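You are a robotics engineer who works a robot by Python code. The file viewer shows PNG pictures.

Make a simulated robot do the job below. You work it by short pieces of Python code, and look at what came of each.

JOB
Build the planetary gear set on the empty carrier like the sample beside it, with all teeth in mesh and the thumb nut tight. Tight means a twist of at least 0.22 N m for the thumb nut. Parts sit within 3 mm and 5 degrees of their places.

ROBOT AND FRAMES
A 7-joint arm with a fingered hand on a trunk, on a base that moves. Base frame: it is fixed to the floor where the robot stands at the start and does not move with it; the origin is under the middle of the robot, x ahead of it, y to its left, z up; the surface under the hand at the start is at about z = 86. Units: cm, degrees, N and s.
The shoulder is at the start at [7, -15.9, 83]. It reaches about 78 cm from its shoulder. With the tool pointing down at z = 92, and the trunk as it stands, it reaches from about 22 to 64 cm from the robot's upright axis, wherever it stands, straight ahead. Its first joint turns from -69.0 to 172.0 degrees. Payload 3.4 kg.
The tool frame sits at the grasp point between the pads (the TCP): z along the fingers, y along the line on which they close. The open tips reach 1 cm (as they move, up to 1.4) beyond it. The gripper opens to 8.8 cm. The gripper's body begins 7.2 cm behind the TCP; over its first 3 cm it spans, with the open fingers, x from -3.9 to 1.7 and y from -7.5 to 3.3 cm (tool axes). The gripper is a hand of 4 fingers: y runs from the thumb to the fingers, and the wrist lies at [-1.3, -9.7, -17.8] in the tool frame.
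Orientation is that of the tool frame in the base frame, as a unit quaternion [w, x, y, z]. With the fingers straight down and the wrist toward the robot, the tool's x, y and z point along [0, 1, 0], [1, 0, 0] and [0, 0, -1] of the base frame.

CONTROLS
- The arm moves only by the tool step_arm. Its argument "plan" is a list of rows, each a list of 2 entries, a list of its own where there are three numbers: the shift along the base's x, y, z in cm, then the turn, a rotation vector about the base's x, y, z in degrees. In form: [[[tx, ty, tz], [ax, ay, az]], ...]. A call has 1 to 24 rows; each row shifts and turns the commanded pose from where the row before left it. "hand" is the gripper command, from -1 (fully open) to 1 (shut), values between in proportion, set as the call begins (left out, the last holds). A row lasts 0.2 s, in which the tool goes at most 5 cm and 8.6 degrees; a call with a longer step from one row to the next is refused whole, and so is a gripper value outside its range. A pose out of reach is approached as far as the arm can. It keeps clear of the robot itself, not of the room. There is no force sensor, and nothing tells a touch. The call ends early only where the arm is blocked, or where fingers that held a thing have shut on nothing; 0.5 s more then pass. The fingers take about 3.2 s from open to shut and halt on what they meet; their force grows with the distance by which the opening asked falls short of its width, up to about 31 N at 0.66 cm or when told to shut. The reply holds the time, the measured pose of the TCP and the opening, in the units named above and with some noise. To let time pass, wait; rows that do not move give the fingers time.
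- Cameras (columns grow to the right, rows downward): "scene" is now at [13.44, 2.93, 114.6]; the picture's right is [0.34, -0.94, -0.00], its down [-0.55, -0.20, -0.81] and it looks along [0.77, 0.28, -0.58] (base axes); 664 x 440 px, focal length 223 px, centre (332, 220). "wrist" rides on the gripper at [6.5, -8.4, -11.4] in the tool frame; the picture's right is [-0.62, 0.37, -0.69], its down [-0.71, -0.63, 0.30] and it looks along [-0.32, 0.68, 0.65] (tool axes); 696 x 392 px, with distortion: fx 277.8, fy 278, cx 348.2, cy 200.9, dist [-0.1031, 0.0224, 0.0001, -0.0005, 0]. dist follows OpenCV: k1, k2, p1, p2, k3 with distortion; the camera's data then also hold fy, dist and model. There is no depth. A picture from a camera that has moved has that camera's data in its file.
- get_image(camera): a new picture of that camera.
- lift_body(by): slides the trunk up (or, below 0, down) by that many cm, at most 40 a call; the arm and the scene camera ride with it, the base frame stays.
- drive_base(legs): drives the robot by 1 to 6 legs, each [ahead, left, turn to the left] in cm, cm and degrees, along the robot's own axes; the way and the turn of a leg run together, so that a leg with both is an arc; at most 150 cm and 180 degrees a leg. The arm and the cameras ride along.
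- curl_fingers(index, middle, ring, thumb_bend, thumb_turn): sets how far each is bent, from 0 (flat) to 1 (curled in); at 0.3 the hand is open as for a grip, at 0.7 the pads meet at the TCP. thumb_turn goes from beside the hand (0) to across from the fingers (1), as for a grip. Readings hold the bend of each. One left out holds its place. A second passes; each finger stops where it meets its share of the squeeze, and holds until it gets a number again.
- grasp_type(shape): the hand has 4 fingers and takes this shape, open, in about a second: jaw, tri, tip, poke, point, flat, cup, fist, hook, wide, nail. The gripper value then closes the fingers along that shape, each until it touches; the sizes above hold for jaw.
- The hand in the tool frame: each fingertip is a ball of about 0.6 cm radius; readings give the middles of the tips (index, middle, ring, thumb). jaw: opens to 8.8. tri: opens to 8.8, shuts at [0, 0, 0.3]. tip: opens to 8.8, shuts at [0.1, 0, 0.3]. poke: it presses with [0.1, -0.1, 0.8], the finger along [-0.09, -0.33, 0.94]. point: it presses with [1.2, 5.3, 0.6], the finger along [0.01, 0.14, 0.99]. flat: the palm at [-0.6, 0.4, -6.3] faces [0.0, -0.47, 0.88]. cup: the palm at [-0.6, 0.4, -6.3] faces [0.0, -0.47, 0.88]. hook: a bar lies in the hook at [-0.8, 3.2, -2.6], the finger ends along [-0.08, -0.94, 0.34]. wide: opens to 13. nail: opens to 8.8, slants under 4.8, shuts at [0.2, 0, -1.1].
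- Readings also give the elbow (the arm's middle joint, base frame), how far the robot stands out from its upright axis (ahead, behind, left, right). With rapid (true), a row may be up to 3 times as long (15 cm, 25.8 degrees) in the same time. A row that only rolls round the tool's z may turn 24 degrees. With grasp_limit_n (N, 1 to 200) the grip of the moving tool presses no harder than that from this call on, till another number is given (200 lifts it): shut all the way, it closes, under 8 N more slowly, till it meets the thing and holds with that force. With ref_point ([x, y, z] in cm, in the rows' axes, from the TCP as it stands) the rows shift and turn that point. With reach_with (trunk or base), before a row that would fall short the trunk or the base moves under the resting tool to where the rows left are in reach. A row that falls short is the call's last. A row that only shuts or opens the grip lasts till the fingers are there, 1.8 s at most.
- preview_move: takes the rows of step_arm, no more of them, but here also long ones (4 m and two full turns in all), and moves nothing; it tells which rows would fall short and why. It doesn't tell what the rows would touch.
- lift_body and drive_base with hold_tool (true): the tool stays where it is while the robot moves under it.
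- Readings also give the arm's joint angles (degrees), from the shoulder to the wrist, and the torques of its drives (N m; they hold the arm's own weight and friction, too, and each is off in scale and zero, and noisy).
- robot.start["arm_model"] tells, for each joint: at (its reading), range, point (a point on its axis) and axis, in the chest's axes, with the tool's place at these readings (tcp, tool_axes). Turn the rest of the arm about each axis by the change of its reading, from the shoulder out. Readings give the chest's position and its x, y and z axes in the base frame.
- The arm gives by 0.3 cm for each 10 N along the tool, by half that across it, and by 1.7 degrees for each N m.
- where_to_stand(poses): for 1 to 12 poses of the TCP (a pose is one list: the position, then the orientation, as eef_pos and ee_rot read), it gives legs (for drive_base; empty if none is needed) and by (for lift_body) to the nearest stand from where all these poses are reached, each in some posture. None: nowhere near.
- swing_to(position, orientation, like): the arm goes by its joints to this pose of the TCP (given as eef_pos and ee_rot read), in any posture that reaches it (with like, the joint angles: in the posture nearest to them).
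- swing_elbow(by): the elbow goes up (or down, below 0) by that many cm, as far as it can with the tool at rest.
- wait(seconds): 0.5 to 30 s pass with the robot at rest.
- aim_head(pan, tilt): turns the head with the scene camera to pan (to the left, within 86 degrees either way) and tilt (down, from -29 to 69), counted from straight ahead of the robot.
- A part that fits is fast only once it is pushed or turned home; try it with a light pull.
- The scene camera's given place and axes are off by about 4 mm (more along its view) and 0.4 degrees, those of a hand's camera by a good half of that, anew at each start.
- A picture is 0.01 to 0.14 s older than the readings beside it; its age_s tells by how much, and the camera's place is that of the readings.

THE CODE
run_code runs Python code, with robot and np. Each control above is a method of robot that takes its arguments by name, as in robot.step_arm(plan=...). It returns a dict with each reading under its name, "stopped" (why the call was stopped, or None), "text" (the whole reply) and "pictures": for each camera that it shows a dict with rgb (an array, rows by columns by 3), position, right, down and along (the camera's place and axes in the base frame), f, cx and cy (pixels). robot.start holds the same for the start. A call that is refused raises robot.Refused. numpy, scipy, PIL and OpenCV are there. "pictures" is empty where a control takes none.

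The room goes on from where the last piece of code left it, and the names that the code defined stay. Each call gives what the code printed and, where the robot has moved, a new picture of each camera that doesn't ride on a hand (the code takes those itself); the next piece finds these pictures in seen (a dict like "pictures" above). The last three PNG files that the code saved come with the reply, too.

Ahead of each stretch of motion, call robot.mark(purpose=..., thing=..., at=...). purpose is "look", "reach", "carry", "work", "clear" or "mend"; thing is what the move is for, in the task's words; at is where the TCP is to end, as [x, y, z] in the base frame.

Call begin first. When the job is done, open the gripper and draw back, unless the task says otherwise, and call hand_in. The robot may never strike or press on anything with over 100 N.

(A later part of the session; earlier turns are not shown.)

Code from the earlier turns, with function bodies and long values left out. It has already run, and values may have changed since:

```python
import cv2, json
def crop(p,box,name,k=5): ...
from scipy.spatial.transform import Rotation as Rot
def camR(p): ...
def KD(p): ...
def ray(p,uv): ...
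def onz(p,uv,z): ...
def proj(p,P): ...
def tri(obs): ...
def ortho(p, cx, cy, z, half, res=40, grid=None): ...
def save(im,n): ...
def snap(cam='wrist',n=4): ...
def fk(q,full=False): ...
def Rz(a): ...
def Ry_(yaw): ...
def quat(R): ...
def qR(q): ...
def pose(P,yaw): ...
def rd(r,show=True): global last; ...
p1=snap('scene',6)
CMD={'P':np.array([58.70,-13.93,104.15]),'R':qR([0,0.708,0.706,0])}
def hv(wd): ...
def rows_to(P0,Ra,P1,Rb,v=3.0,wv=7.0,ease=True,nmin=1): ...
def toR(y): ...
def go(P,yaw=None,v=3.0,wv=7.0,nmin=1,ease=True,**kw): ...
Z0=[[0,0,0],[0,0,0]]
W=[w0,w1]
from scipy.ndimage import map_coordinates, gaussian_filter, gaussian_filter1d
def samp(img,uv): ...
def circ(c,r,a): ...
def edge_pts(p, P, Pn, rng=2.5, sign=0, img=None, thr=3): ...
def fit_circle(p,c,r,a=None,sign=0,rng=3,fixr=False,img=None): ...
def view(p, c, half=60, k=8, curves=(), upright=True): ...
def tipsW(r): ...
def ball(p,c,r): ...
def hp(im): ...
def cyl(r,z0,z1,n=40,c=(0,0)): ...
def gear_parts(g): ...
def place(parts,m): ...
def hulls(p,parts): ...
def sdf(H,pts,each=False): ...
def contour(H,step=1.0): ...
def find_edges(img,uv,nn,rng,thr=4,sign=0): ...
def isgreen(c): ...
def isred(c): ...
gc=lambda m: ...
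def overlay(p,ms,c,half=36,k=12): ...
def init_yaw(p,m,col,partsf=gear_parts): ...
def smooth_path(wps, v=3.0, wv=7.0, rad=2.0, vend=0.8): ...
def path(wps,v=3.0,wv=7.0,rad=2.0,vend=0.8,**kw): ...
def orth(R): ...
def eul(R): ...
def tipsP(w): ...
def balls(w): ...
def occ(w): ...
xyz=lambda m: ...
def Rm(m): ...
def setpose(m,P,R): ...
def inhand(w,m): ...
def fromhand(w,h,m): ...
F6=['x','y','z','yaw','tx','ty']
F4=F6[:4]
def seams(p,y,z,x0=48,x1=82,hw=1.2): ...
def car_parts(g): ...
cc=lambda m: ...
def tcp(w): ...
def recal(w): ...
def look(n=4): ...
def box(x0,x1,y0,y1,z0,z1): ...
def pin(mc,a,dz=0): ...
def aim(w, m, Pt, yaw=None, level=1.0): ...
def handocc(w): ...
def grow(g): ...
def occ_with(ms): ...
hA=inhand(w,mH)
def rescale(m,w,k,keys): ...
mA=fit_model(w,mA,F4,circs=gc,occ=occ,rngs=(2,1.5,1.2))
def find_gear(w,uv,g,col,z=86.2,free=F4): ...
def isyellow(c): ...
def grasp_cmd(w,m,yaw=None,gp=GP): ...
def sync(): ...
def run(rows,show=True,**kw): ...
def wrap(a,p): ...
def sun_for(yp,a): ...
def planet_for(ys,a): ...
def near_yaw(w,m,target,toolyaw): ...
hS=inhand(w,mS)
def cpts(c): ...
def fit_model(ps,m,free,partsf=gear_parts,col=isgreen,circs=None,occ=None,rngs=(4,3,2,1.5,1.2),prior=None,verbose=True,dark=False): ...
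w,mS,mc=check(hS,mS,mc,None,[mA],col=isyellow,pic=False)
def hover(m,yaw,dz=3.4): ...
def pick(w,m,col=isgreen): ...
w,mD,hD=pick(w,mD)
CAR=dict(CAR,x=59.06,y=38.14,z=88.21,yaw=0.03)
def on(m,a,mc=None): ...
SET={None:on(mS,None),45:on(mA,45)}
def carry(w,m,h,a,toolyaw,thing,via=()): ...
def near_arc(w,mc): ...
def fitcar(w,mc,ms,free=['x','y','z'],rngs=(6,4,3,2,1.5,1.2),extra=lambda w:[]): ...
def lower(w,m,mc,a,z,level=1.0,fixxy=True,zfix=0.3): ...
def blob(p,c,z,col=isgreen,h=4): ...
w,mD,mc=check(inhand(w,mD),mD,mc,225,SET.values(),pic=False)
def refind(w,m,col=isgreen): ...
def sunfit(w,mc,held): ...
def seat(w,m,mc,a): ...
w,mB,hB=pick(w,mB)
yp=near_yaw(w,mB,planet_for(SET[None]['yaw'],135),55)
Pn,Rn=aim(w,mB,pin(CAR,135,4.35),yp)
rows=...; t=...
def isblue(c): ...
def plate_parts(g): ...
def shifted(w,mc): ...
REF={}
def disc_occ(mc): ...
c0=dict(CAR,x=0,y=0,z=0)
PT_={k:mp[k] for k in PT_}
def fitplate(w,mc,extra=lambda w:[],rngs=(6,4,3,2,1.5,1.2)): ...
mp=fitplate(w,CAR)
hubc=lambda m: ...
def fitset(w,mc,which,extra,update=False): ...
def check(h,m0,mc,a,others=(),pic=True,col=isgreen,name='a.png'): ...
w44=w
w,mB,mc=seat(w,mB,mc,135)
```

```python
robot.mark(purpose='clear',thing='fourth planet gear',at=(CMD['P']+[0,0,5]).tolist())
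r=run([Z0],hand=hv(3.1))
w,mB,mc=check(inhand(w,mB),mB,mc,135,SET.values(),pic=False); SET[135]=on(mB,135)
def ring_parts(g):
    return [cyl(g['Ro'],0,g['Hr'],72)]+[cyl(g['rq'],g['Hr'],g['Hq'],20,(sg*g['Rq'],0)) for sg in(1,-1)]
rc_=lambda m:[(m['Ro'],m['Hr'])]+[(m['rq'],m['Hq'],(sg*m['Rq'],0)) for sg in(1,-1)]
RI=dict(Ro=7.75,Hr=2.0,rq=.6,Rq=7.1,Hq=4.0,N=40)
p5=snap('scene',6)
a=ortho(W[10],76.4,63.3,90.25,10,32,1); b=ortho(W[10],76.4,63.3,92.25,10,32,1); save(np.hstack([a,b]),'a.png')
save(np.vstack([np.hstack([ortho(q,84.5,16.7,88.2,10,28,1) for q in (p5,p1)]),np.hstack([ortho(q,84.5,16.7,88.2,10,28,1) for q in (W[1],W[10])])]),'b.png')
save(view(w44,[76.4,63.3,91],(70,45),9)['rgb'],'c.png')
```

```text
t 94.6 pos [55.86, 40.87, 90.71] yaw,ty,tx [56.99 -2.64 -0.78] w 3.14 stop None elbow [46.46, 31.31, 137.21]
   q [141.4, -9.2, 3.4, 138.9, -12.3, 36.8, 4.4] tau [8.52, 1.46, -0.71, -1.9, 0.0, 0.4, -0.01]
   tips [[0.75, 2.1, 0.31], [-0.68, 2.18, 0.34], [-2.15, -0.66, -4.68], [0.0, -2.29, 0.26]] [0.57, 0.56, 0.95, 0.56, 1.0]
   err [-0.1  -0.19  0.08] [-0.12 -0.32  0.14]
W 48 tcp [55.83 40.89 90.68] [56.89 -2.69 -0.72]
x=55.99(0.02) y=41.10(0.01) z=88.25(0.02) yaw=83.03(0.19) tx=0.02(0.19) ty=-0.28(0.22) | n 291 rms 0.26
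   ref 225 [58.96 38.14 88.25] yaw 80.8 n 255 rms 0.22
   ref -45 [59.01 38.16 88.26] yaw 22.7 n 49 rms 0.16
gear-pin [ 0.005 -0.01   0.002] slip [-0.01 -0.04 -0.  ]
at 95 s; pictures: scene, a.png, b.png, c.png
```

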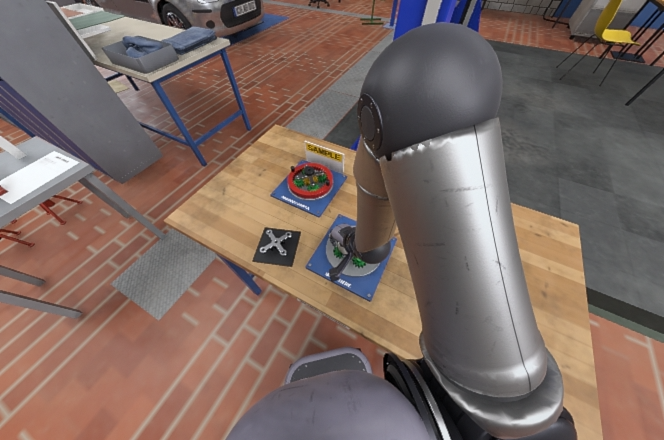

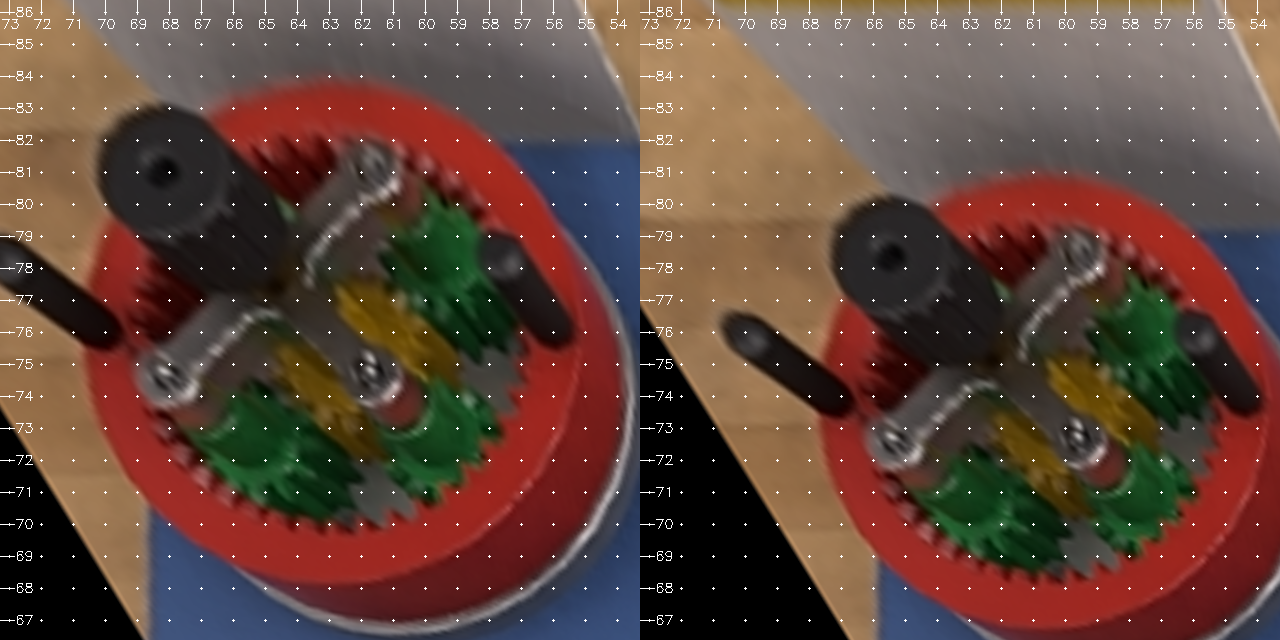

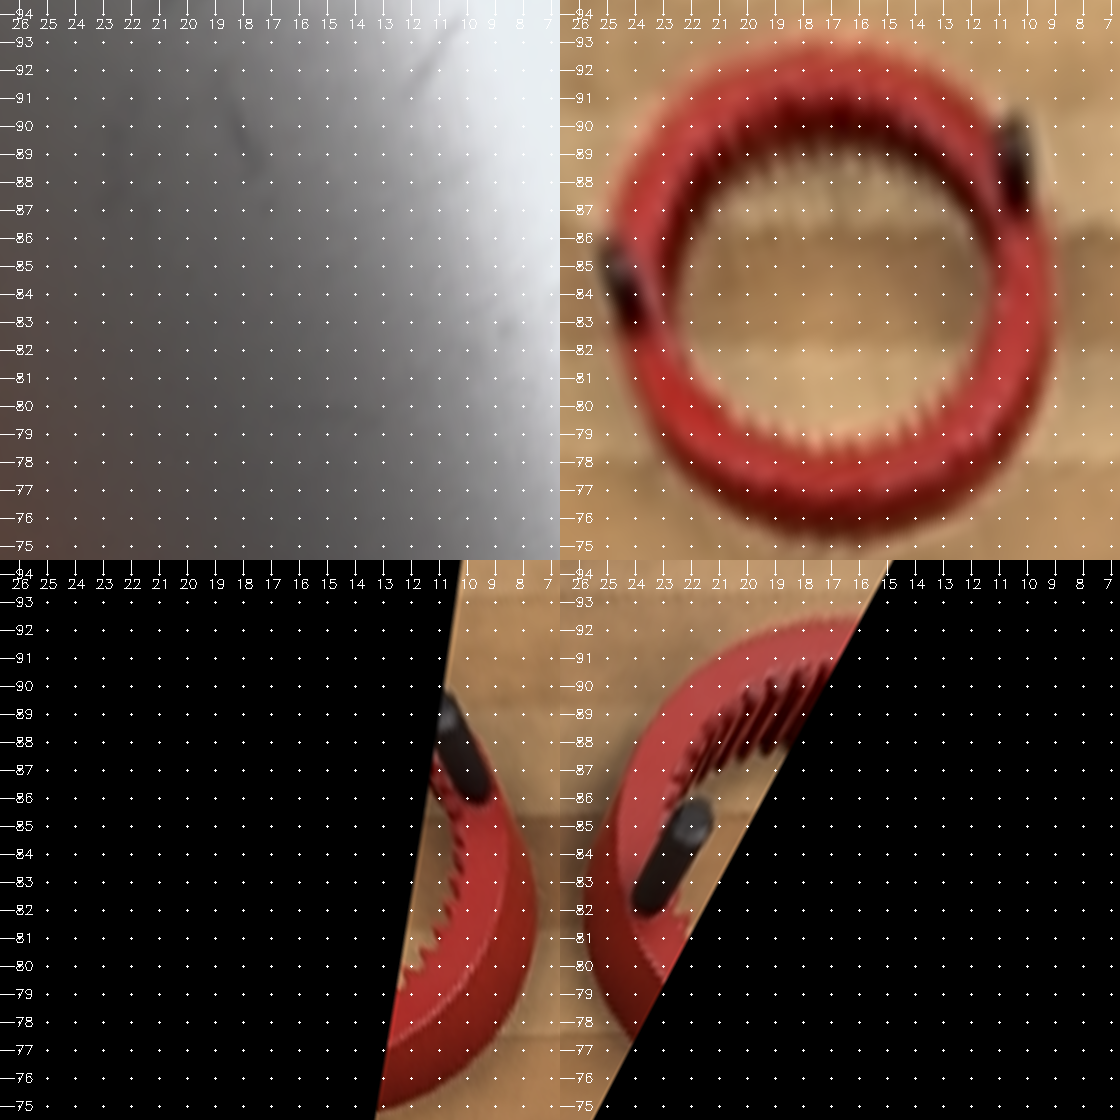

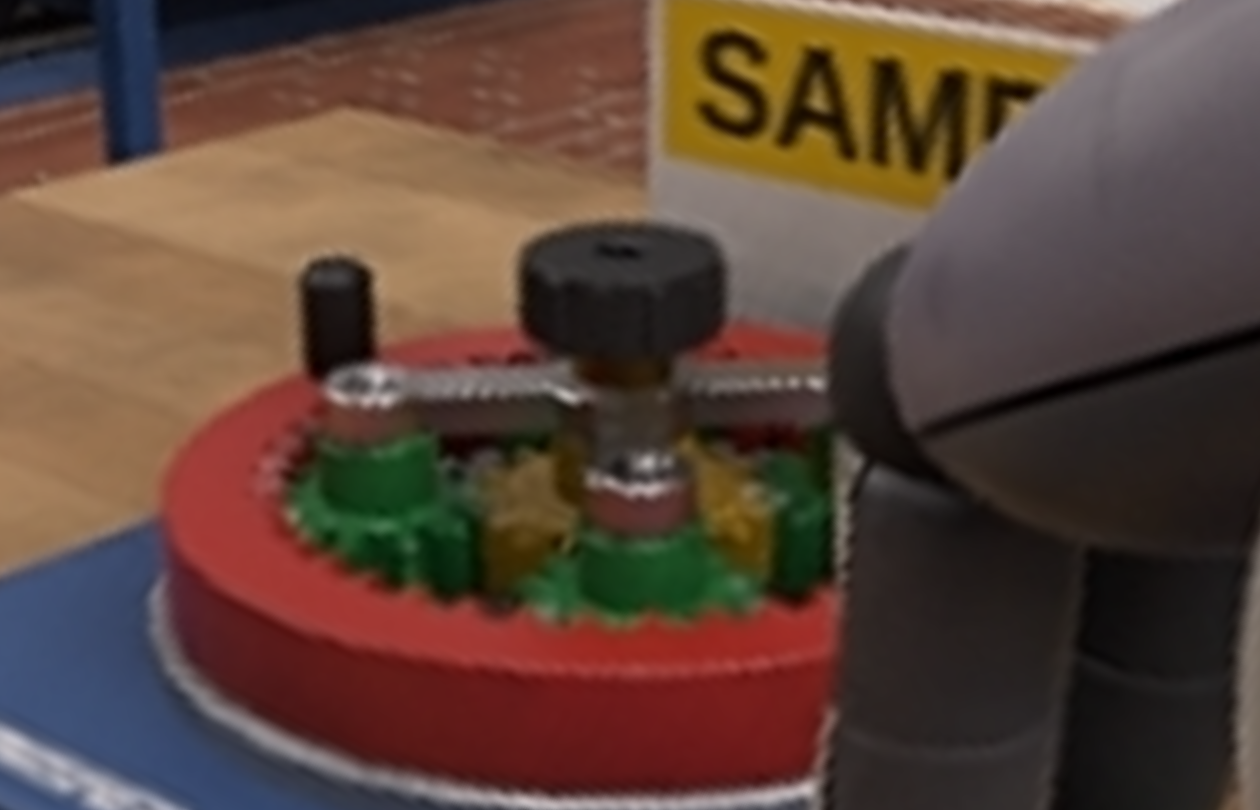

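```python
rows=smooth_path([(CMD['P']+[0,0,5.4],None),([67,36,96.5],40),([86,19.3,95.5],16)],v=4.2,vend=1.0,rad=2.2)
t=robot.preview_move(plan=rows+[[[4.7,-0.7,-4],[0,0,0]],[[0,0,-4.0],[0,0,0]]])['text'];print(len(rows),t)
if t.startswith('every'):
    robot.mark(purpose='reach',thing='ring gear',at=[90.7,18.6,87.6])
    r=run(rows)
    w=look(6); crop(w,(0,0,696,392),'w.png',2); save(ortho(w,84.3,16.7,88.4,10,55,1),'a.png')
```

```text
14 every row is in reach
fingertips at the last pose, as now bent (base frame): [[92.4, 19.8, 87.3], [92.9, 18.4, 87.3], [90.6, 16.3, 92.3], [88.4, 17.8, 87.3]]
t 98.1 pos [85.8, 19.11, 95.66] yaw,ty,tx [16.26  0.16 -0.02] w 3.2 stop None elbow [56.45, 10.63, 134.19]
   q [146.6, 37.3, -23.2, 95.4, -26.1, -3.1, 3.5] tau [8.37, -7.3, 0.86, -4.31, 0.01, 0.38, 0.05]
   tips [[0.75, 2.15, 0.27], [-0.68, 2.18, 0.34], [-2.15, -0.66, -4.68], [0.0, -2.29, 0.26]] [0.56, 0.56, 0.95, 0.56, 1.0]
   err [-0.2  -0.19  0.16] [-0.02  0.16  0.26]
W 49 tcp [85.88 19.13 95.52] [ 1.624e+01  1.000e-02 -6.000e-02]
at 98 s; pictures: scene, w.png, a.png
```

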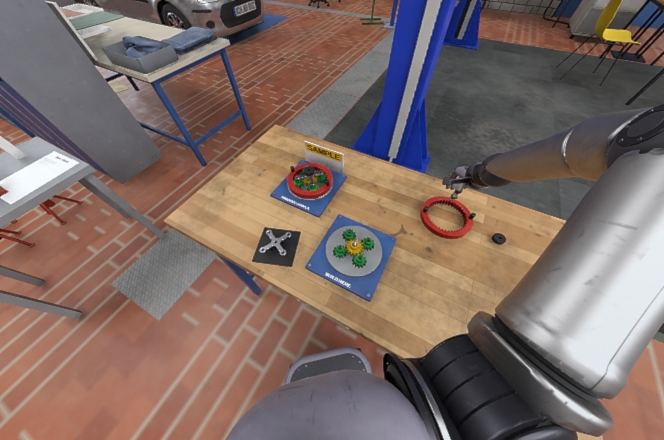

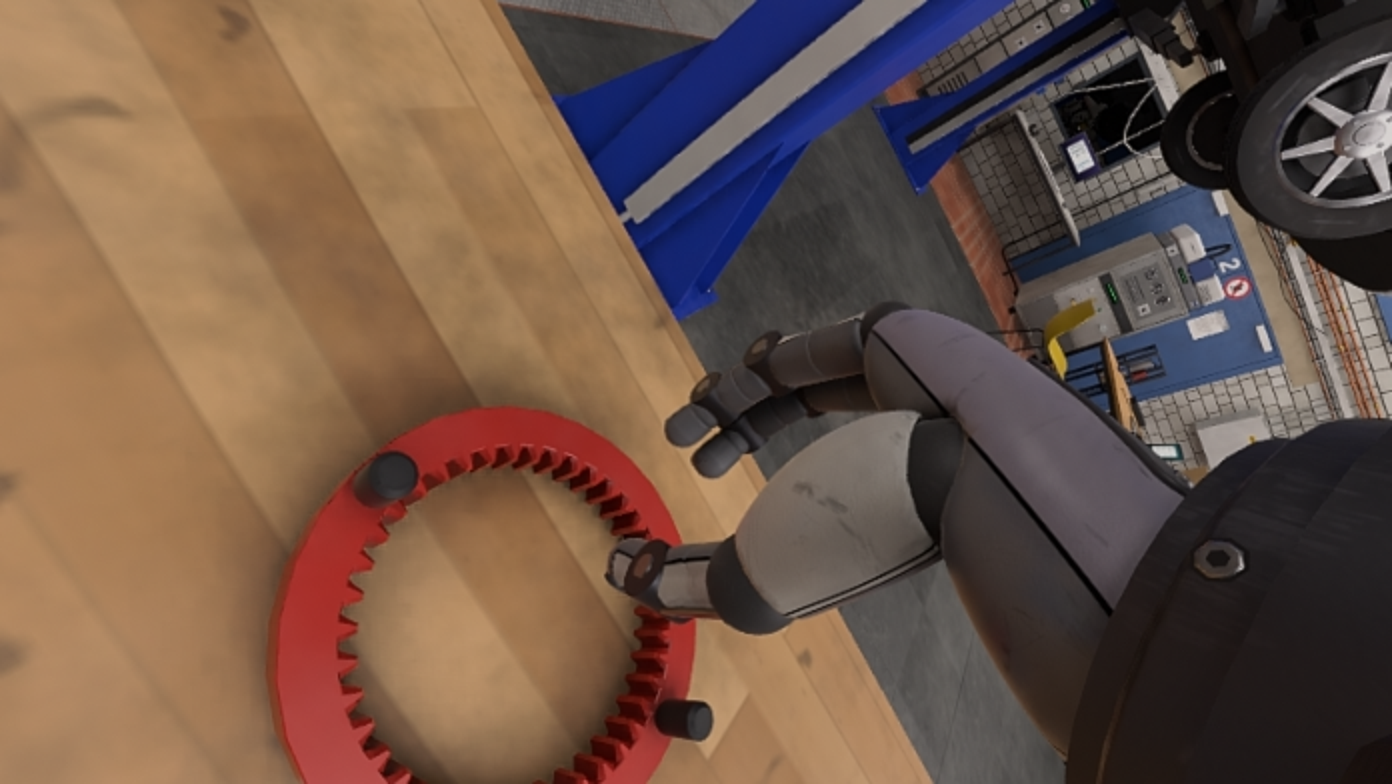

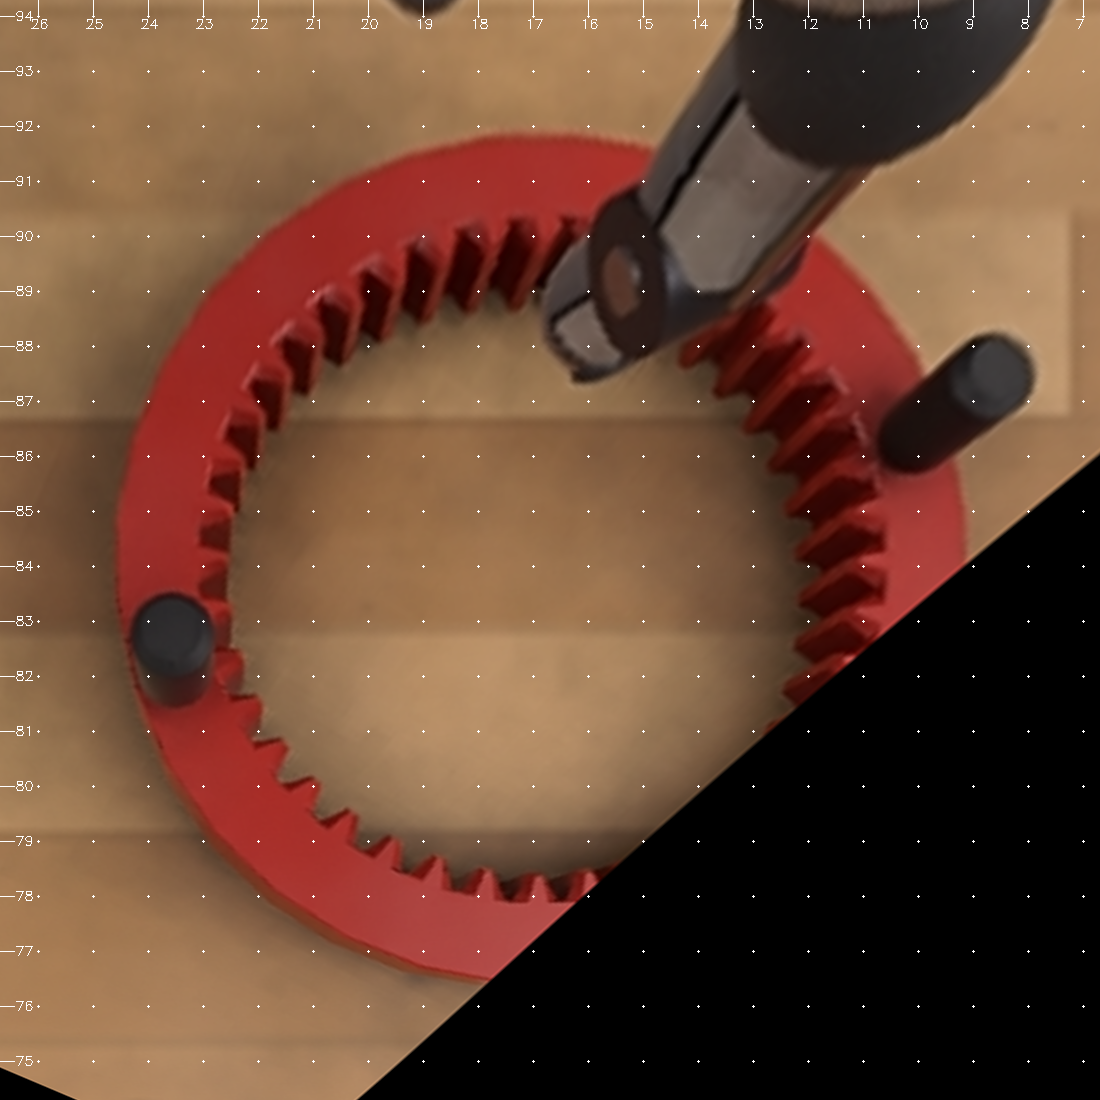

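```python
def ring_parts(g):
    a=np.radians([-5.5,0,5.5]); 
    seg=np.vstack([circ([0,0,z],r,a) for z in(0,g['Hr']) for r in(g['Ro'],g['Rr']+.02)])
    pts=[]
    for r_,w_ in[(g['Rr']+.1,g['w0']),(g['Rt'],g['w2'])]:
        for sg in(-1,1): pts+=[[r_,sg*w_,g['ch']],[r_,sg*w_,g['Hr']-g['ch']],[max(r_,g['Rt']+g['cr']),sg*w_*.4,0],[max(r_,g['Rt']+g['cr']),sg*w_*.4,g['Hr']]]
    pts=np.array(pts)
    return [seg@RZ9[i].T for i in range(40)]+[pts@(RZ9[i]@Rz(g['ph'])).T for i in range(40)]
RZ9=[Rz(9*i) for i in range(40)]
def post_parts(g,e=0): return [cyl(g['rq']+e,g['Hr'],g['Hq']+e,20,(sg*g['Rq'],0)) for sg in(1,-1)]
def isred(c): return (c[...,0]>2.2*c[...,1])&(c[...,0]>2.0*c[...,2])
RI=dict(Ro=7.8,Hr=2.05,Rr=6.35,Rt=5.78,w0=.33,w2=.1,ch=.2,cr=.08,ph=0,rq=.62,Rq=7.1,Hq=4.1,N=40)
mR=dict(RI,x=84.25,y=16.78,z=86.15,yaw=107.5,tx=0,ty=0)
rocc=lambda m:(lambda w:handocc(w)+hulls(w,place(post_parts(m,.2),m)))
mR=fit_model(w,mR,['x','y','Ro','Hr'],partsf=ring_parts,col=isred,occ=rocc(mR),rngs=(4,2))
mq=fit_model(w,mR,['yaw','Rq','Hq','rq','Hr'],partsf=post_parts,col=None,occ=handocc,rngs=(4,3,2,1.5),dark=True,prior=dict(Hr=.1))
mR.update({k:mq[k] for k in('yaw','Rq','Hq','rq')})
mt=init_yaw(w,mR,isred,ring_parts); print('tooth vs post',wrap(mt['yaw']-mR['yaw'],9)); mR['ph']=wrap(mt['yaw']-mR['yaw'],9)
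mR=fit_model(w,mR,['x','y','Ro','Hr','Rr','Rt','ph','w0','w2'],partsf=ring_parts,col=isred,occ=rocc(mR),rngs=(2,1.5,1.2))
save(overlay(w,[(mR,ring_parts,None),(mR,post_parts,None)],xyz(mR)+[0,0,2],(130,115),4.5),'a.png')
```

```text
x=84.27(0.00) y=16.78(0.00) Ro=7.80(0.01) Hr=2.04(0.01) | n 709 rms 0.41
yaw=107.48(0.04) Rq=7.09(0.01) Hq=4.01(0.01) rq=0.69(0.00) Hr=2.13(0.02) | n 159 rms 0.26
tooth vs post -0.0842123348840289
x=84.29(0.00) y=16.75(0.00) Ro=7.84(0.01) Hr=1.95(0.01) Rr=6.36(0.01) Rt=5.80(0.00) ph=0.03(0.03) w0=0.48(0.01) w2=0.13(0.01) | n 713 rms 0.22
at 98 s; pictures: a.png
```

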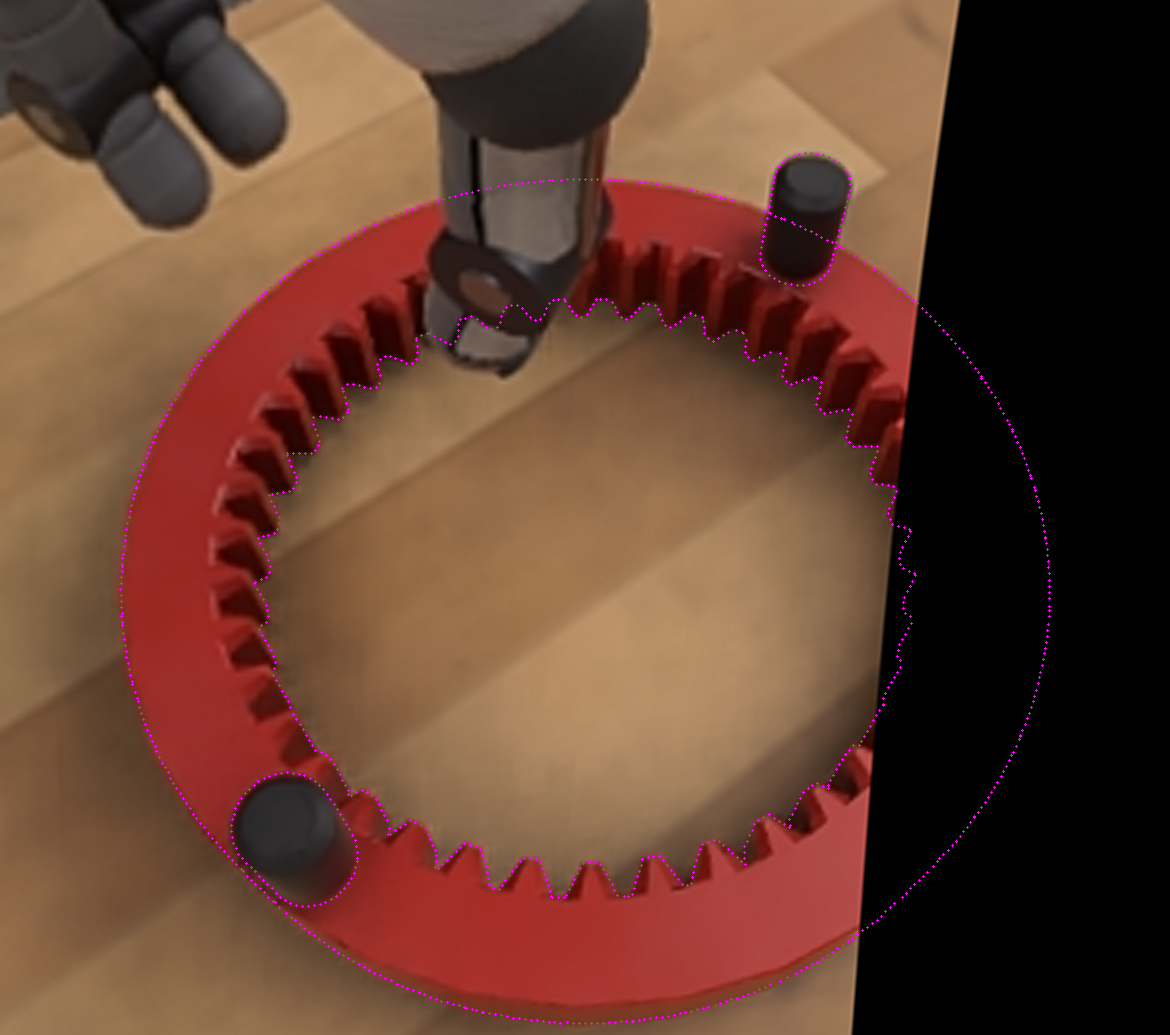

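```python
mR['ph']=0; mR['w0']=0.44; mR['rq']=0.68; RI={k:mR[k] for k in RI}
ang=mR['yaw']-90+4.5
GR=np.array([0.12,-6.68,1.1])
Pn,Rn=grasp_cmd(w,mR,ang-0.2,GR); print(Pn)
r=path([(Pn+[0,0,4],Rn),(Pn+[0,0,.8],Rn)],v=2.2,vend=.6,rad=2,hand=hv(3.7))
def fitring(w,m,free=F6,rngs=(5,3,2,1.5,1.2),prior=None,extra=lambda w:[]): return fit_model(w,m,free,partsf=ring_parts,col=isred,occ=lambda w:rocc(m)(w)+extra(w),rngs=rngs,prior=prior)
w=look(); mR=fitring(w,mR,F4); h=inhand(w,mR); print(h[0]-GR); _=fitring(w,mR,F6,(2,1.5,1.2))
save(overlay(w,[(mR,ring_parts,None),(mR,post_parts,None)],xyz(mR)+[3,2,2],(170,150),3.5),'a.png')
```

```text
[90.64410143 19.32158187 87.22491887]
t 100.2 pos [90.68, 19.1, 87.96] yaw,ty,tx [21.92  0.25  0.03] w 3.72 stop None elbow [60.65, 8.27, 125.09]
   q [124.6, 52.0, -1.6, 74.1, -31.1, -8.2, -6.8] tau [10.02, -5.67, 1.82, -3.69, -0.05, 0.44, 0.03]
   tips [[0.63, 2.5, 0.32], [-0.79, 2.54, 0.35], [-2.15, -0.66, -4.68], [-0.02, -2.6, 0.32]] [0.53, 0.53, 0.95, 0.54, 1.0]
   err [ 0.04 -0.22 -0.06] [0.03 0.25 0.14]
W 50 tcp [90.6  19.17 88.  ] [21.84  0.18  0.05]
x=84.33(0.00) y=16.80(0.00) z=86.21(0.00) yaw=107.56(0.02) | n 771 rms 0.28
[ 0.01769117 -0.01812646  0.70315799]
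x=84.31(0.00) y=16.80(0.00) z=86.26(0.01) yaw=107.60(0.02) tx=-0.06(0.05) ty=0.50(0.07) | n 784 rms 0.26
at 100 s; pictures: scene, a.png
```

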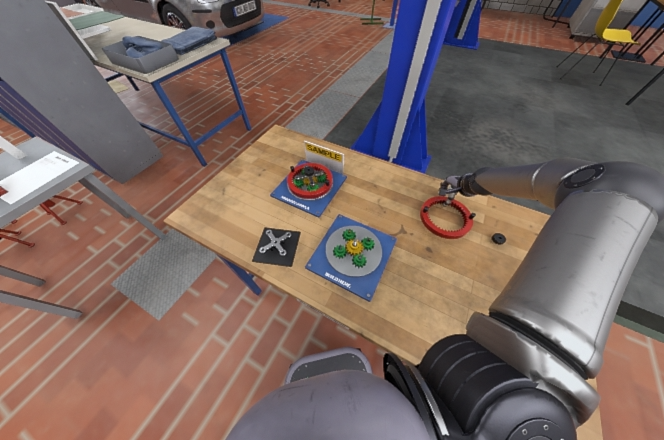

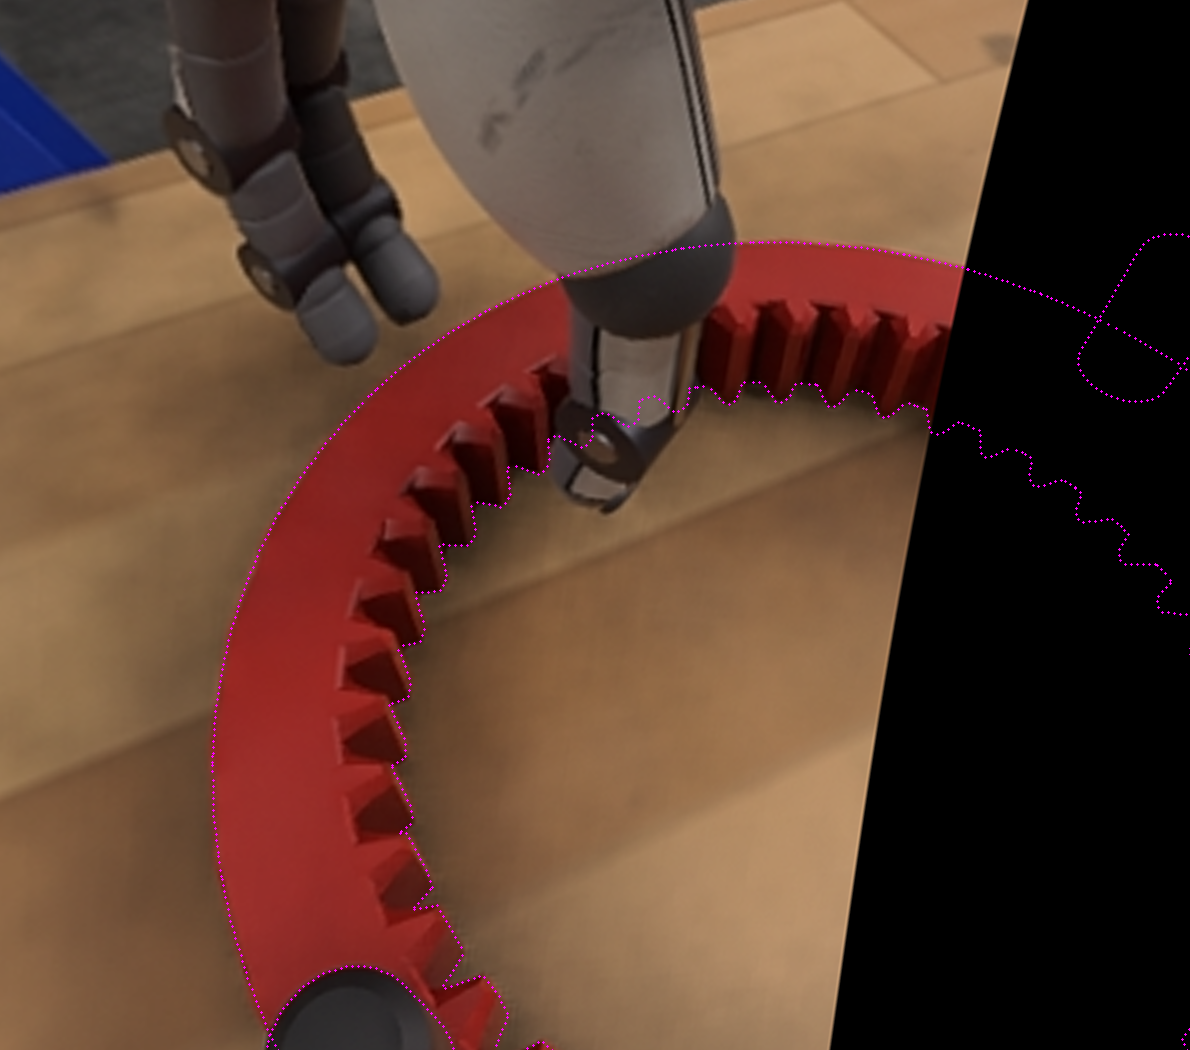

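```python
m49=fitring(W[49],mR,F4,(3,2,1.5,1.2))
for it in range(2):
    sh=['Ro','Hr','Rr','Rt','w0','w2','ch','cr']
    mm=fit_model([shifted(W[49],m49),shifted(W[50],mR)],dict(mR,x=0,y=0,z=0),sh,partsf=ring_parts,col=isred,occ=rocc(dict(mR,x=0,y=0,z=0)),rngs=(1.5,),prior={k:.05 for k in sh})
    RI={k:mm[k] for k in RI}; m49=fitring(W[49],dict(m49,**RI),F4,(1.5,)); mR=fitring(W[50],dict(mR,**RI),F4,(1.5,))
_=fitring(w,mR,F6,(1.5,1.2))
r=go(CMD['P']-[0,0,.68],v=.4,show=False)
r=run([Z0],hand=1,grasp_limit_n=200)
r=run([Z0,Z0],hand=1)
w=look(); mR=fitring(w,mR,F6); hR0=inhand(w,mR); print(hR0[0])
save(overlay(w,[(mR,ring_parts,None),(mR,post_parts,None)],tcp(w)[0]-[1,0,1],(110,100),4.5),'a.png')
```

```text
x=84.29(0.00) y=16.75(0.00) z=86.14(0.01) yaw=107.51(0.03) | n 709 rms 0.23
Ro=7.85(0.00) Hr=1.94(0.00) Rr=6.34(0.00) Rt=5.79(0.00) w0=0.47(0.01) w2=0.12(0.00) ch=0.19(0.01) cr=0.09(0.01) | n 1512 rms 0.26
x=84.29(0.00) y=16.75(0.00) z=86.15(0.01) yaw=107.52(0.03) | n 707 rms 0.24
x=84.33(0.00) y=16.80(0.00) z=86.21(0.00) yaw=107.55(0.02) | n 790 rms 0.27
Ro=7.86(0.00) Hr=1.93(0.00) Rr=6.34(0.00) Rt=5.79(0.00) w0=0.46(0.01) w2=0.12(0.00) ch=0.19(0.01) cr=0.09(0.01) | n 1499 rms 0.25
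x=84.29(0.00) y=16.75(0.00) z=86.15(0.01) yaw=107.52(0.03) | n 701 rms 0.24
x=84.33(0.00) y=16.80(0.00) z=86.21(0.00) yaw=107.55(0.02) | n 789 rms 0.26
x=84.33(0.00) y=16.80(0.00) z=86.22(0.01) yaw=107.55(0.02) tx=-0.09(0.05) ty=0.07(0.06) | n 783 rms 0.24
t 103.7 pos [90.56, 19.16, 87.28] yaw,ty,tx [22.02  0.35  0.1 ] w 1.4 stop None elbow [60.62, 8.14, 124.28]
   q [122.9, 52.4, -0.3, 73.4, -31.1, -7.8, -7.3] tau [11.03, -5.8, 2.38, -4.4, 0.08, 0.59, 0.1]
   tips [[0.04, 1.05, 0.31], [-0.93, 1.18, 0.16], [-2.12, -0.53, -5.39], [0.04, -1.29, 0.22]] [0.66, 0.66, 1.0, 0.62, 1.0]
   err [-0.08 -0.16 -0.06] [0.1  0.35 0.23]
t 104.2 pos [90.56, 19.16, 87.28] yaw,ty,tx [22.02  0.35  0.1 ] w 1.4 stop None elbow [60.62, 8.14, 124.28]
   q [123.0, 52.4, -0.4, 73.5, -31.1, -7.8, -7.3] tau [11.09, -6.18, 2.35, -4.26, 0.06, 0.51, 0.09]
   tips [[0.04, 1.05, 0.31], [-0.93, 1.18, 0.16], [-2.08, -0.45, -5.55], [0.04, -1.29, 0.22]] [0.66, 0.66, 1.0, 0.62, 1.0]
   err [-0.08 -0.16 -0.06] [0.1  0.35 0.23]
W 51 tcp [90.63 19.14 87.25] [ 2.2e+01  3.0e-01 -1.0e-02]
x=84.34(0.00) y=16.70(0.00) z=86.18(0.01) yaw=106.11(0.02) tx=-0.20(0.06) ty=0.17(0.07) | n 700 rms 0.25
[ 0.0916397  -6.73654529  1.09896464]
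at 104 s; pictures: scene, a.png
```

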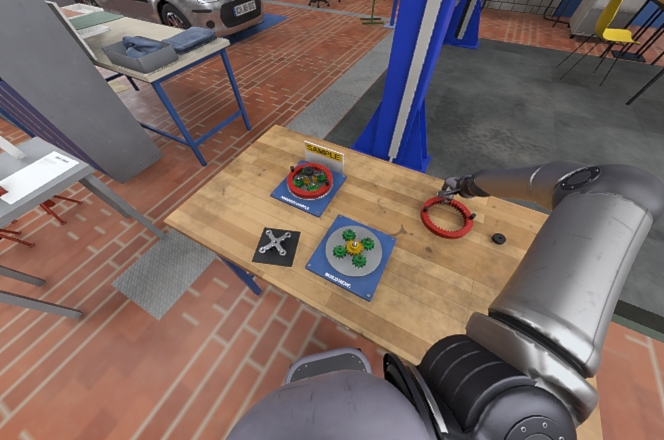

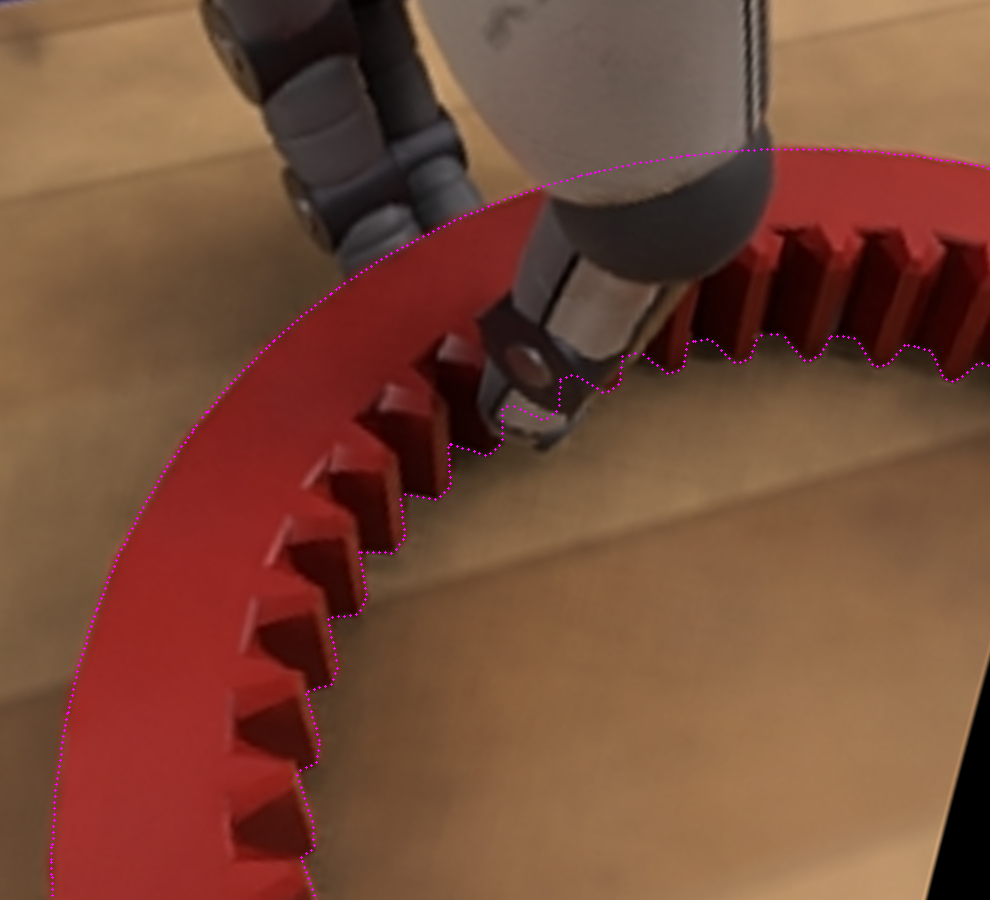

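```python
robot.mark(purpose='carry',thing='ring gear',at=[65.8,38.4,89.4])
r=path([(CMD['P']+[0,0,3],None)],v=0.8,vend=.4)
def track_ring(w,h,m0,extra=lambda w:[]):
    P,R=tcp(w); best=[]; img=isred(w['rgb'].astype(float)).astype(float); img=gaussian_filter(img,1.5)
    for a in np.arange(-4,25,1.0):
        Ra=Rot.from_euler('x',-a,degrees=True).as_matrix(); m=fromhand(w,(Ra@h[0],Ra@h[1]),m0)
        uv,nn=contour(hulls(w,place(ring_parts(m),m)),3); k=(uv[:,1]<388)&(uv[:,0]>3)&(uv[:,1]>3)
        best.append(((samp(img,uv[k]-2*nn[k])-samp(img,uv[k]+2*nn[k])).mean(),a,m))
    sc,a,m=max(best,key=lambda b:b[0]); print('droop guess',a,round(sc,2))
    return fitring(w,m,F6,(8,5,3,2,1.5,1.2),extra=extra)
w=look(); mR=track_ring(w,hR0,mR); hR=inhand(w,mR); print(hR[0],np.degrees(Rot.from_matrix(hR[1]@hR0[1].T).as_rotvec()))
save(overlay(w,[(mR,ring_parts,None),(mR,post_parts,None)],xyz(mR)+[3,2,2],(170,150),3.5),'a.png')
```

```text
t 105.8 pos [90.67, 19.2, 90.44] yaw,ty,tx [21.92 -0.09 -0.06] w 1.29 stop None elbow [60.14, 8.04, 127.1]
   q [130.5, 50.7, -5.7, 76.6, -31.0, -9.3, -6.2] tau [11.79, -7.21, 2.47, -5.05, 0.02, 0.6, 0.14]
   tips [[0.09, 0.98, 0.21], [-0.9, 0.94, 0.26], [-2.08, -0.45, -5.55], [0.23, -1.43, 0.25]] [0.68, 0.69, 1.0, 0.62, 0.99]
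   err [ 0.03 -0.12  0.1 ] [-0.06 -0.09  0.14]
W 52 tcp [90.67 19.02 90.36] [21.83 -0.22 -0.09]
droop guess 10.0 0.06
x=84.96(0.04) y=16.89(0.05) z=87.91(0.08) yaw=107.25(0.16) tx=9.59(1.16) ty=-24.75(0.33) | n 130 rms 0.29
[ 0.15400177 -6.0958672   2.43451552] [-26.31927611  -0.21830526  -1.28779237]
at 106 s; pictures: scene, a.png
```

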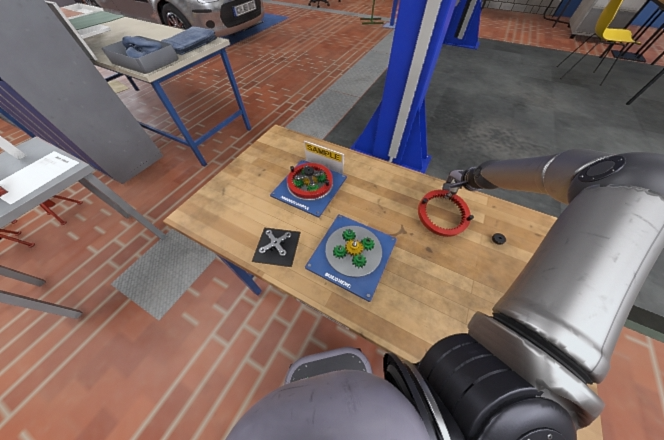

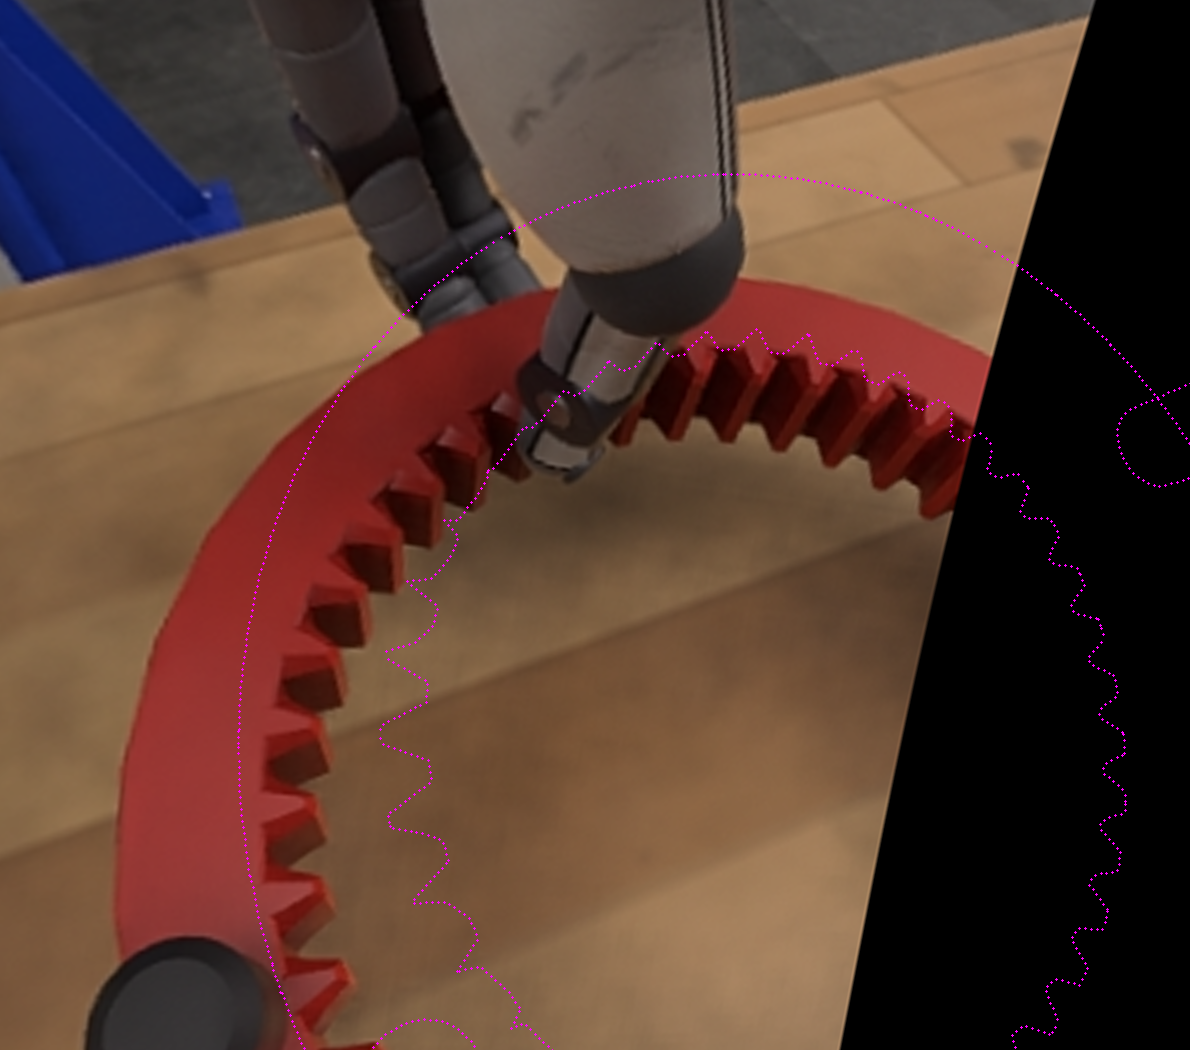

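```python
from scipy.optimize import minimize
def track_ring(w,h,m0,extra=lambda w:[],piv=np.array([0,0.2,0.1])):
    red=isred(w['rgb'].astype(float)).astype(np.float32)
    valid=np.ones(red.shape,np.uint8)
    for H in handocc(w): cv2.fillConvexPoly(valid,np.round(H).astype(np.int32),0)
    valid[:,420:]=0; red*=valid
    a=np.radians([-7.6,0,7.6]); seg=np.vstack([circ([0,0,z],r,a) for z in(0,m0['Hr']) for r in(m0['Ro'],6.0)]); segs=[seg@Rz(15*i).T for i in range(24)]
    def mk(x):
        Ra=Rot.from_rotvec(np.radians(x[:3])).as_matrix(); return fromhand(w,(Ra@(h[0]-piv)+piv+(x[3:]/10 if len(x)>3 else 0),Ra@h[1]),m0)
    def cost(x):
        M=np.zeros(red.shape,np.uint8)
        for P in place(segs,mk(np.array(x,float))):
            c=(P-w['position'])@camR(w)
            if (c[:,2]/np.linalg.norm(c,axis=1)).min()<0.45: continue
            cv2.fillConvexPoly(M,cv2.convexHull(np.round(proj(w,P)*16).astype(np.int32)),1,shift=4)
        M*=valid; return -(M*red).sum()/max(1,np.maximum(M,red).sum())
    x=min([(a,b,c) for a in(-18,-12,-6,0) for b in(-12,-6,0,6,12) for c in(-15,-10,-5,0,5,10,15)],key=cost)
    x=np.r_[x,0,0,0]; o=minimize(cost,x,method='Nelder-Mead',options=dict(initial_simplex=np.vstack([x,x+3*np.eye(6)]),maxfev=500,xatol=.1,fatol=1e-4)); print('search',o.x.round(1),round(o.fun,3))
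    m=mk(o.x); best=[]
    for d in np.arange(-4.5,4.5,.75):
        mm=dict(m,yaw=m['yaw']+d); uv,nn=contour(hulls(w,place(ring_parts(mm),mm)),2); k=(uv[:,1]<388)&(uv[:,0]>3)&(uv[:,1]>3)
        best.append(((samp(red,uv[k]-1.5*nn[k])-samp(red,uv[k]+1.5*nn[k])).mean(),d))
    m['yaw']+=max(best)[1]
    return fitring(w,m,F6,(4,3,2,1.5,1.2),extra=extra)
mR=track_ring(w,hR0,mR); hR=inhand(w,mR); print(hR[0],np.degrees(Rot.from_matrix(hR[1]@hR0[1].T).as_rotvec()))
def lowest(m): P=place([cyl(m['Ro'],0,0,72)],m)[0]; return P[P[:,2].argmin()].round(2),P[P[:,2].argmax()].round(2)
print(lowest(mR))
save(overlay(w,[(mR,ring_parts,None),(mR,post_parts,None)],xyz(mR)+[3,2,2],(170,150),3.5),'a.png')
p6=snap('scene',6); save(overlay(p6,[(mR,ring_parts,None),(mR,post_parts,None)],xyz(mR),45,10),'b.png')
```

```text
search [-10.4  -0.2  10.6   3.7   0.2   1.6] -0.629
x=84.17(0.00) y=18.22(0.00) z=87.96(0.01) yaw=93.88(0.03) tx=4.81(0.07) ty=-10.12(0.11) | n 640 rms 0.29
[ 1.68273015 -6.34123031  2.38017238] [-10.85214689   2.2509868   12.02242455]
(array([77.12, 15.1 , 86.43]), array([91.21, 21.33, 89.49]))
at 106 s; pictures: a.png, b.png
```

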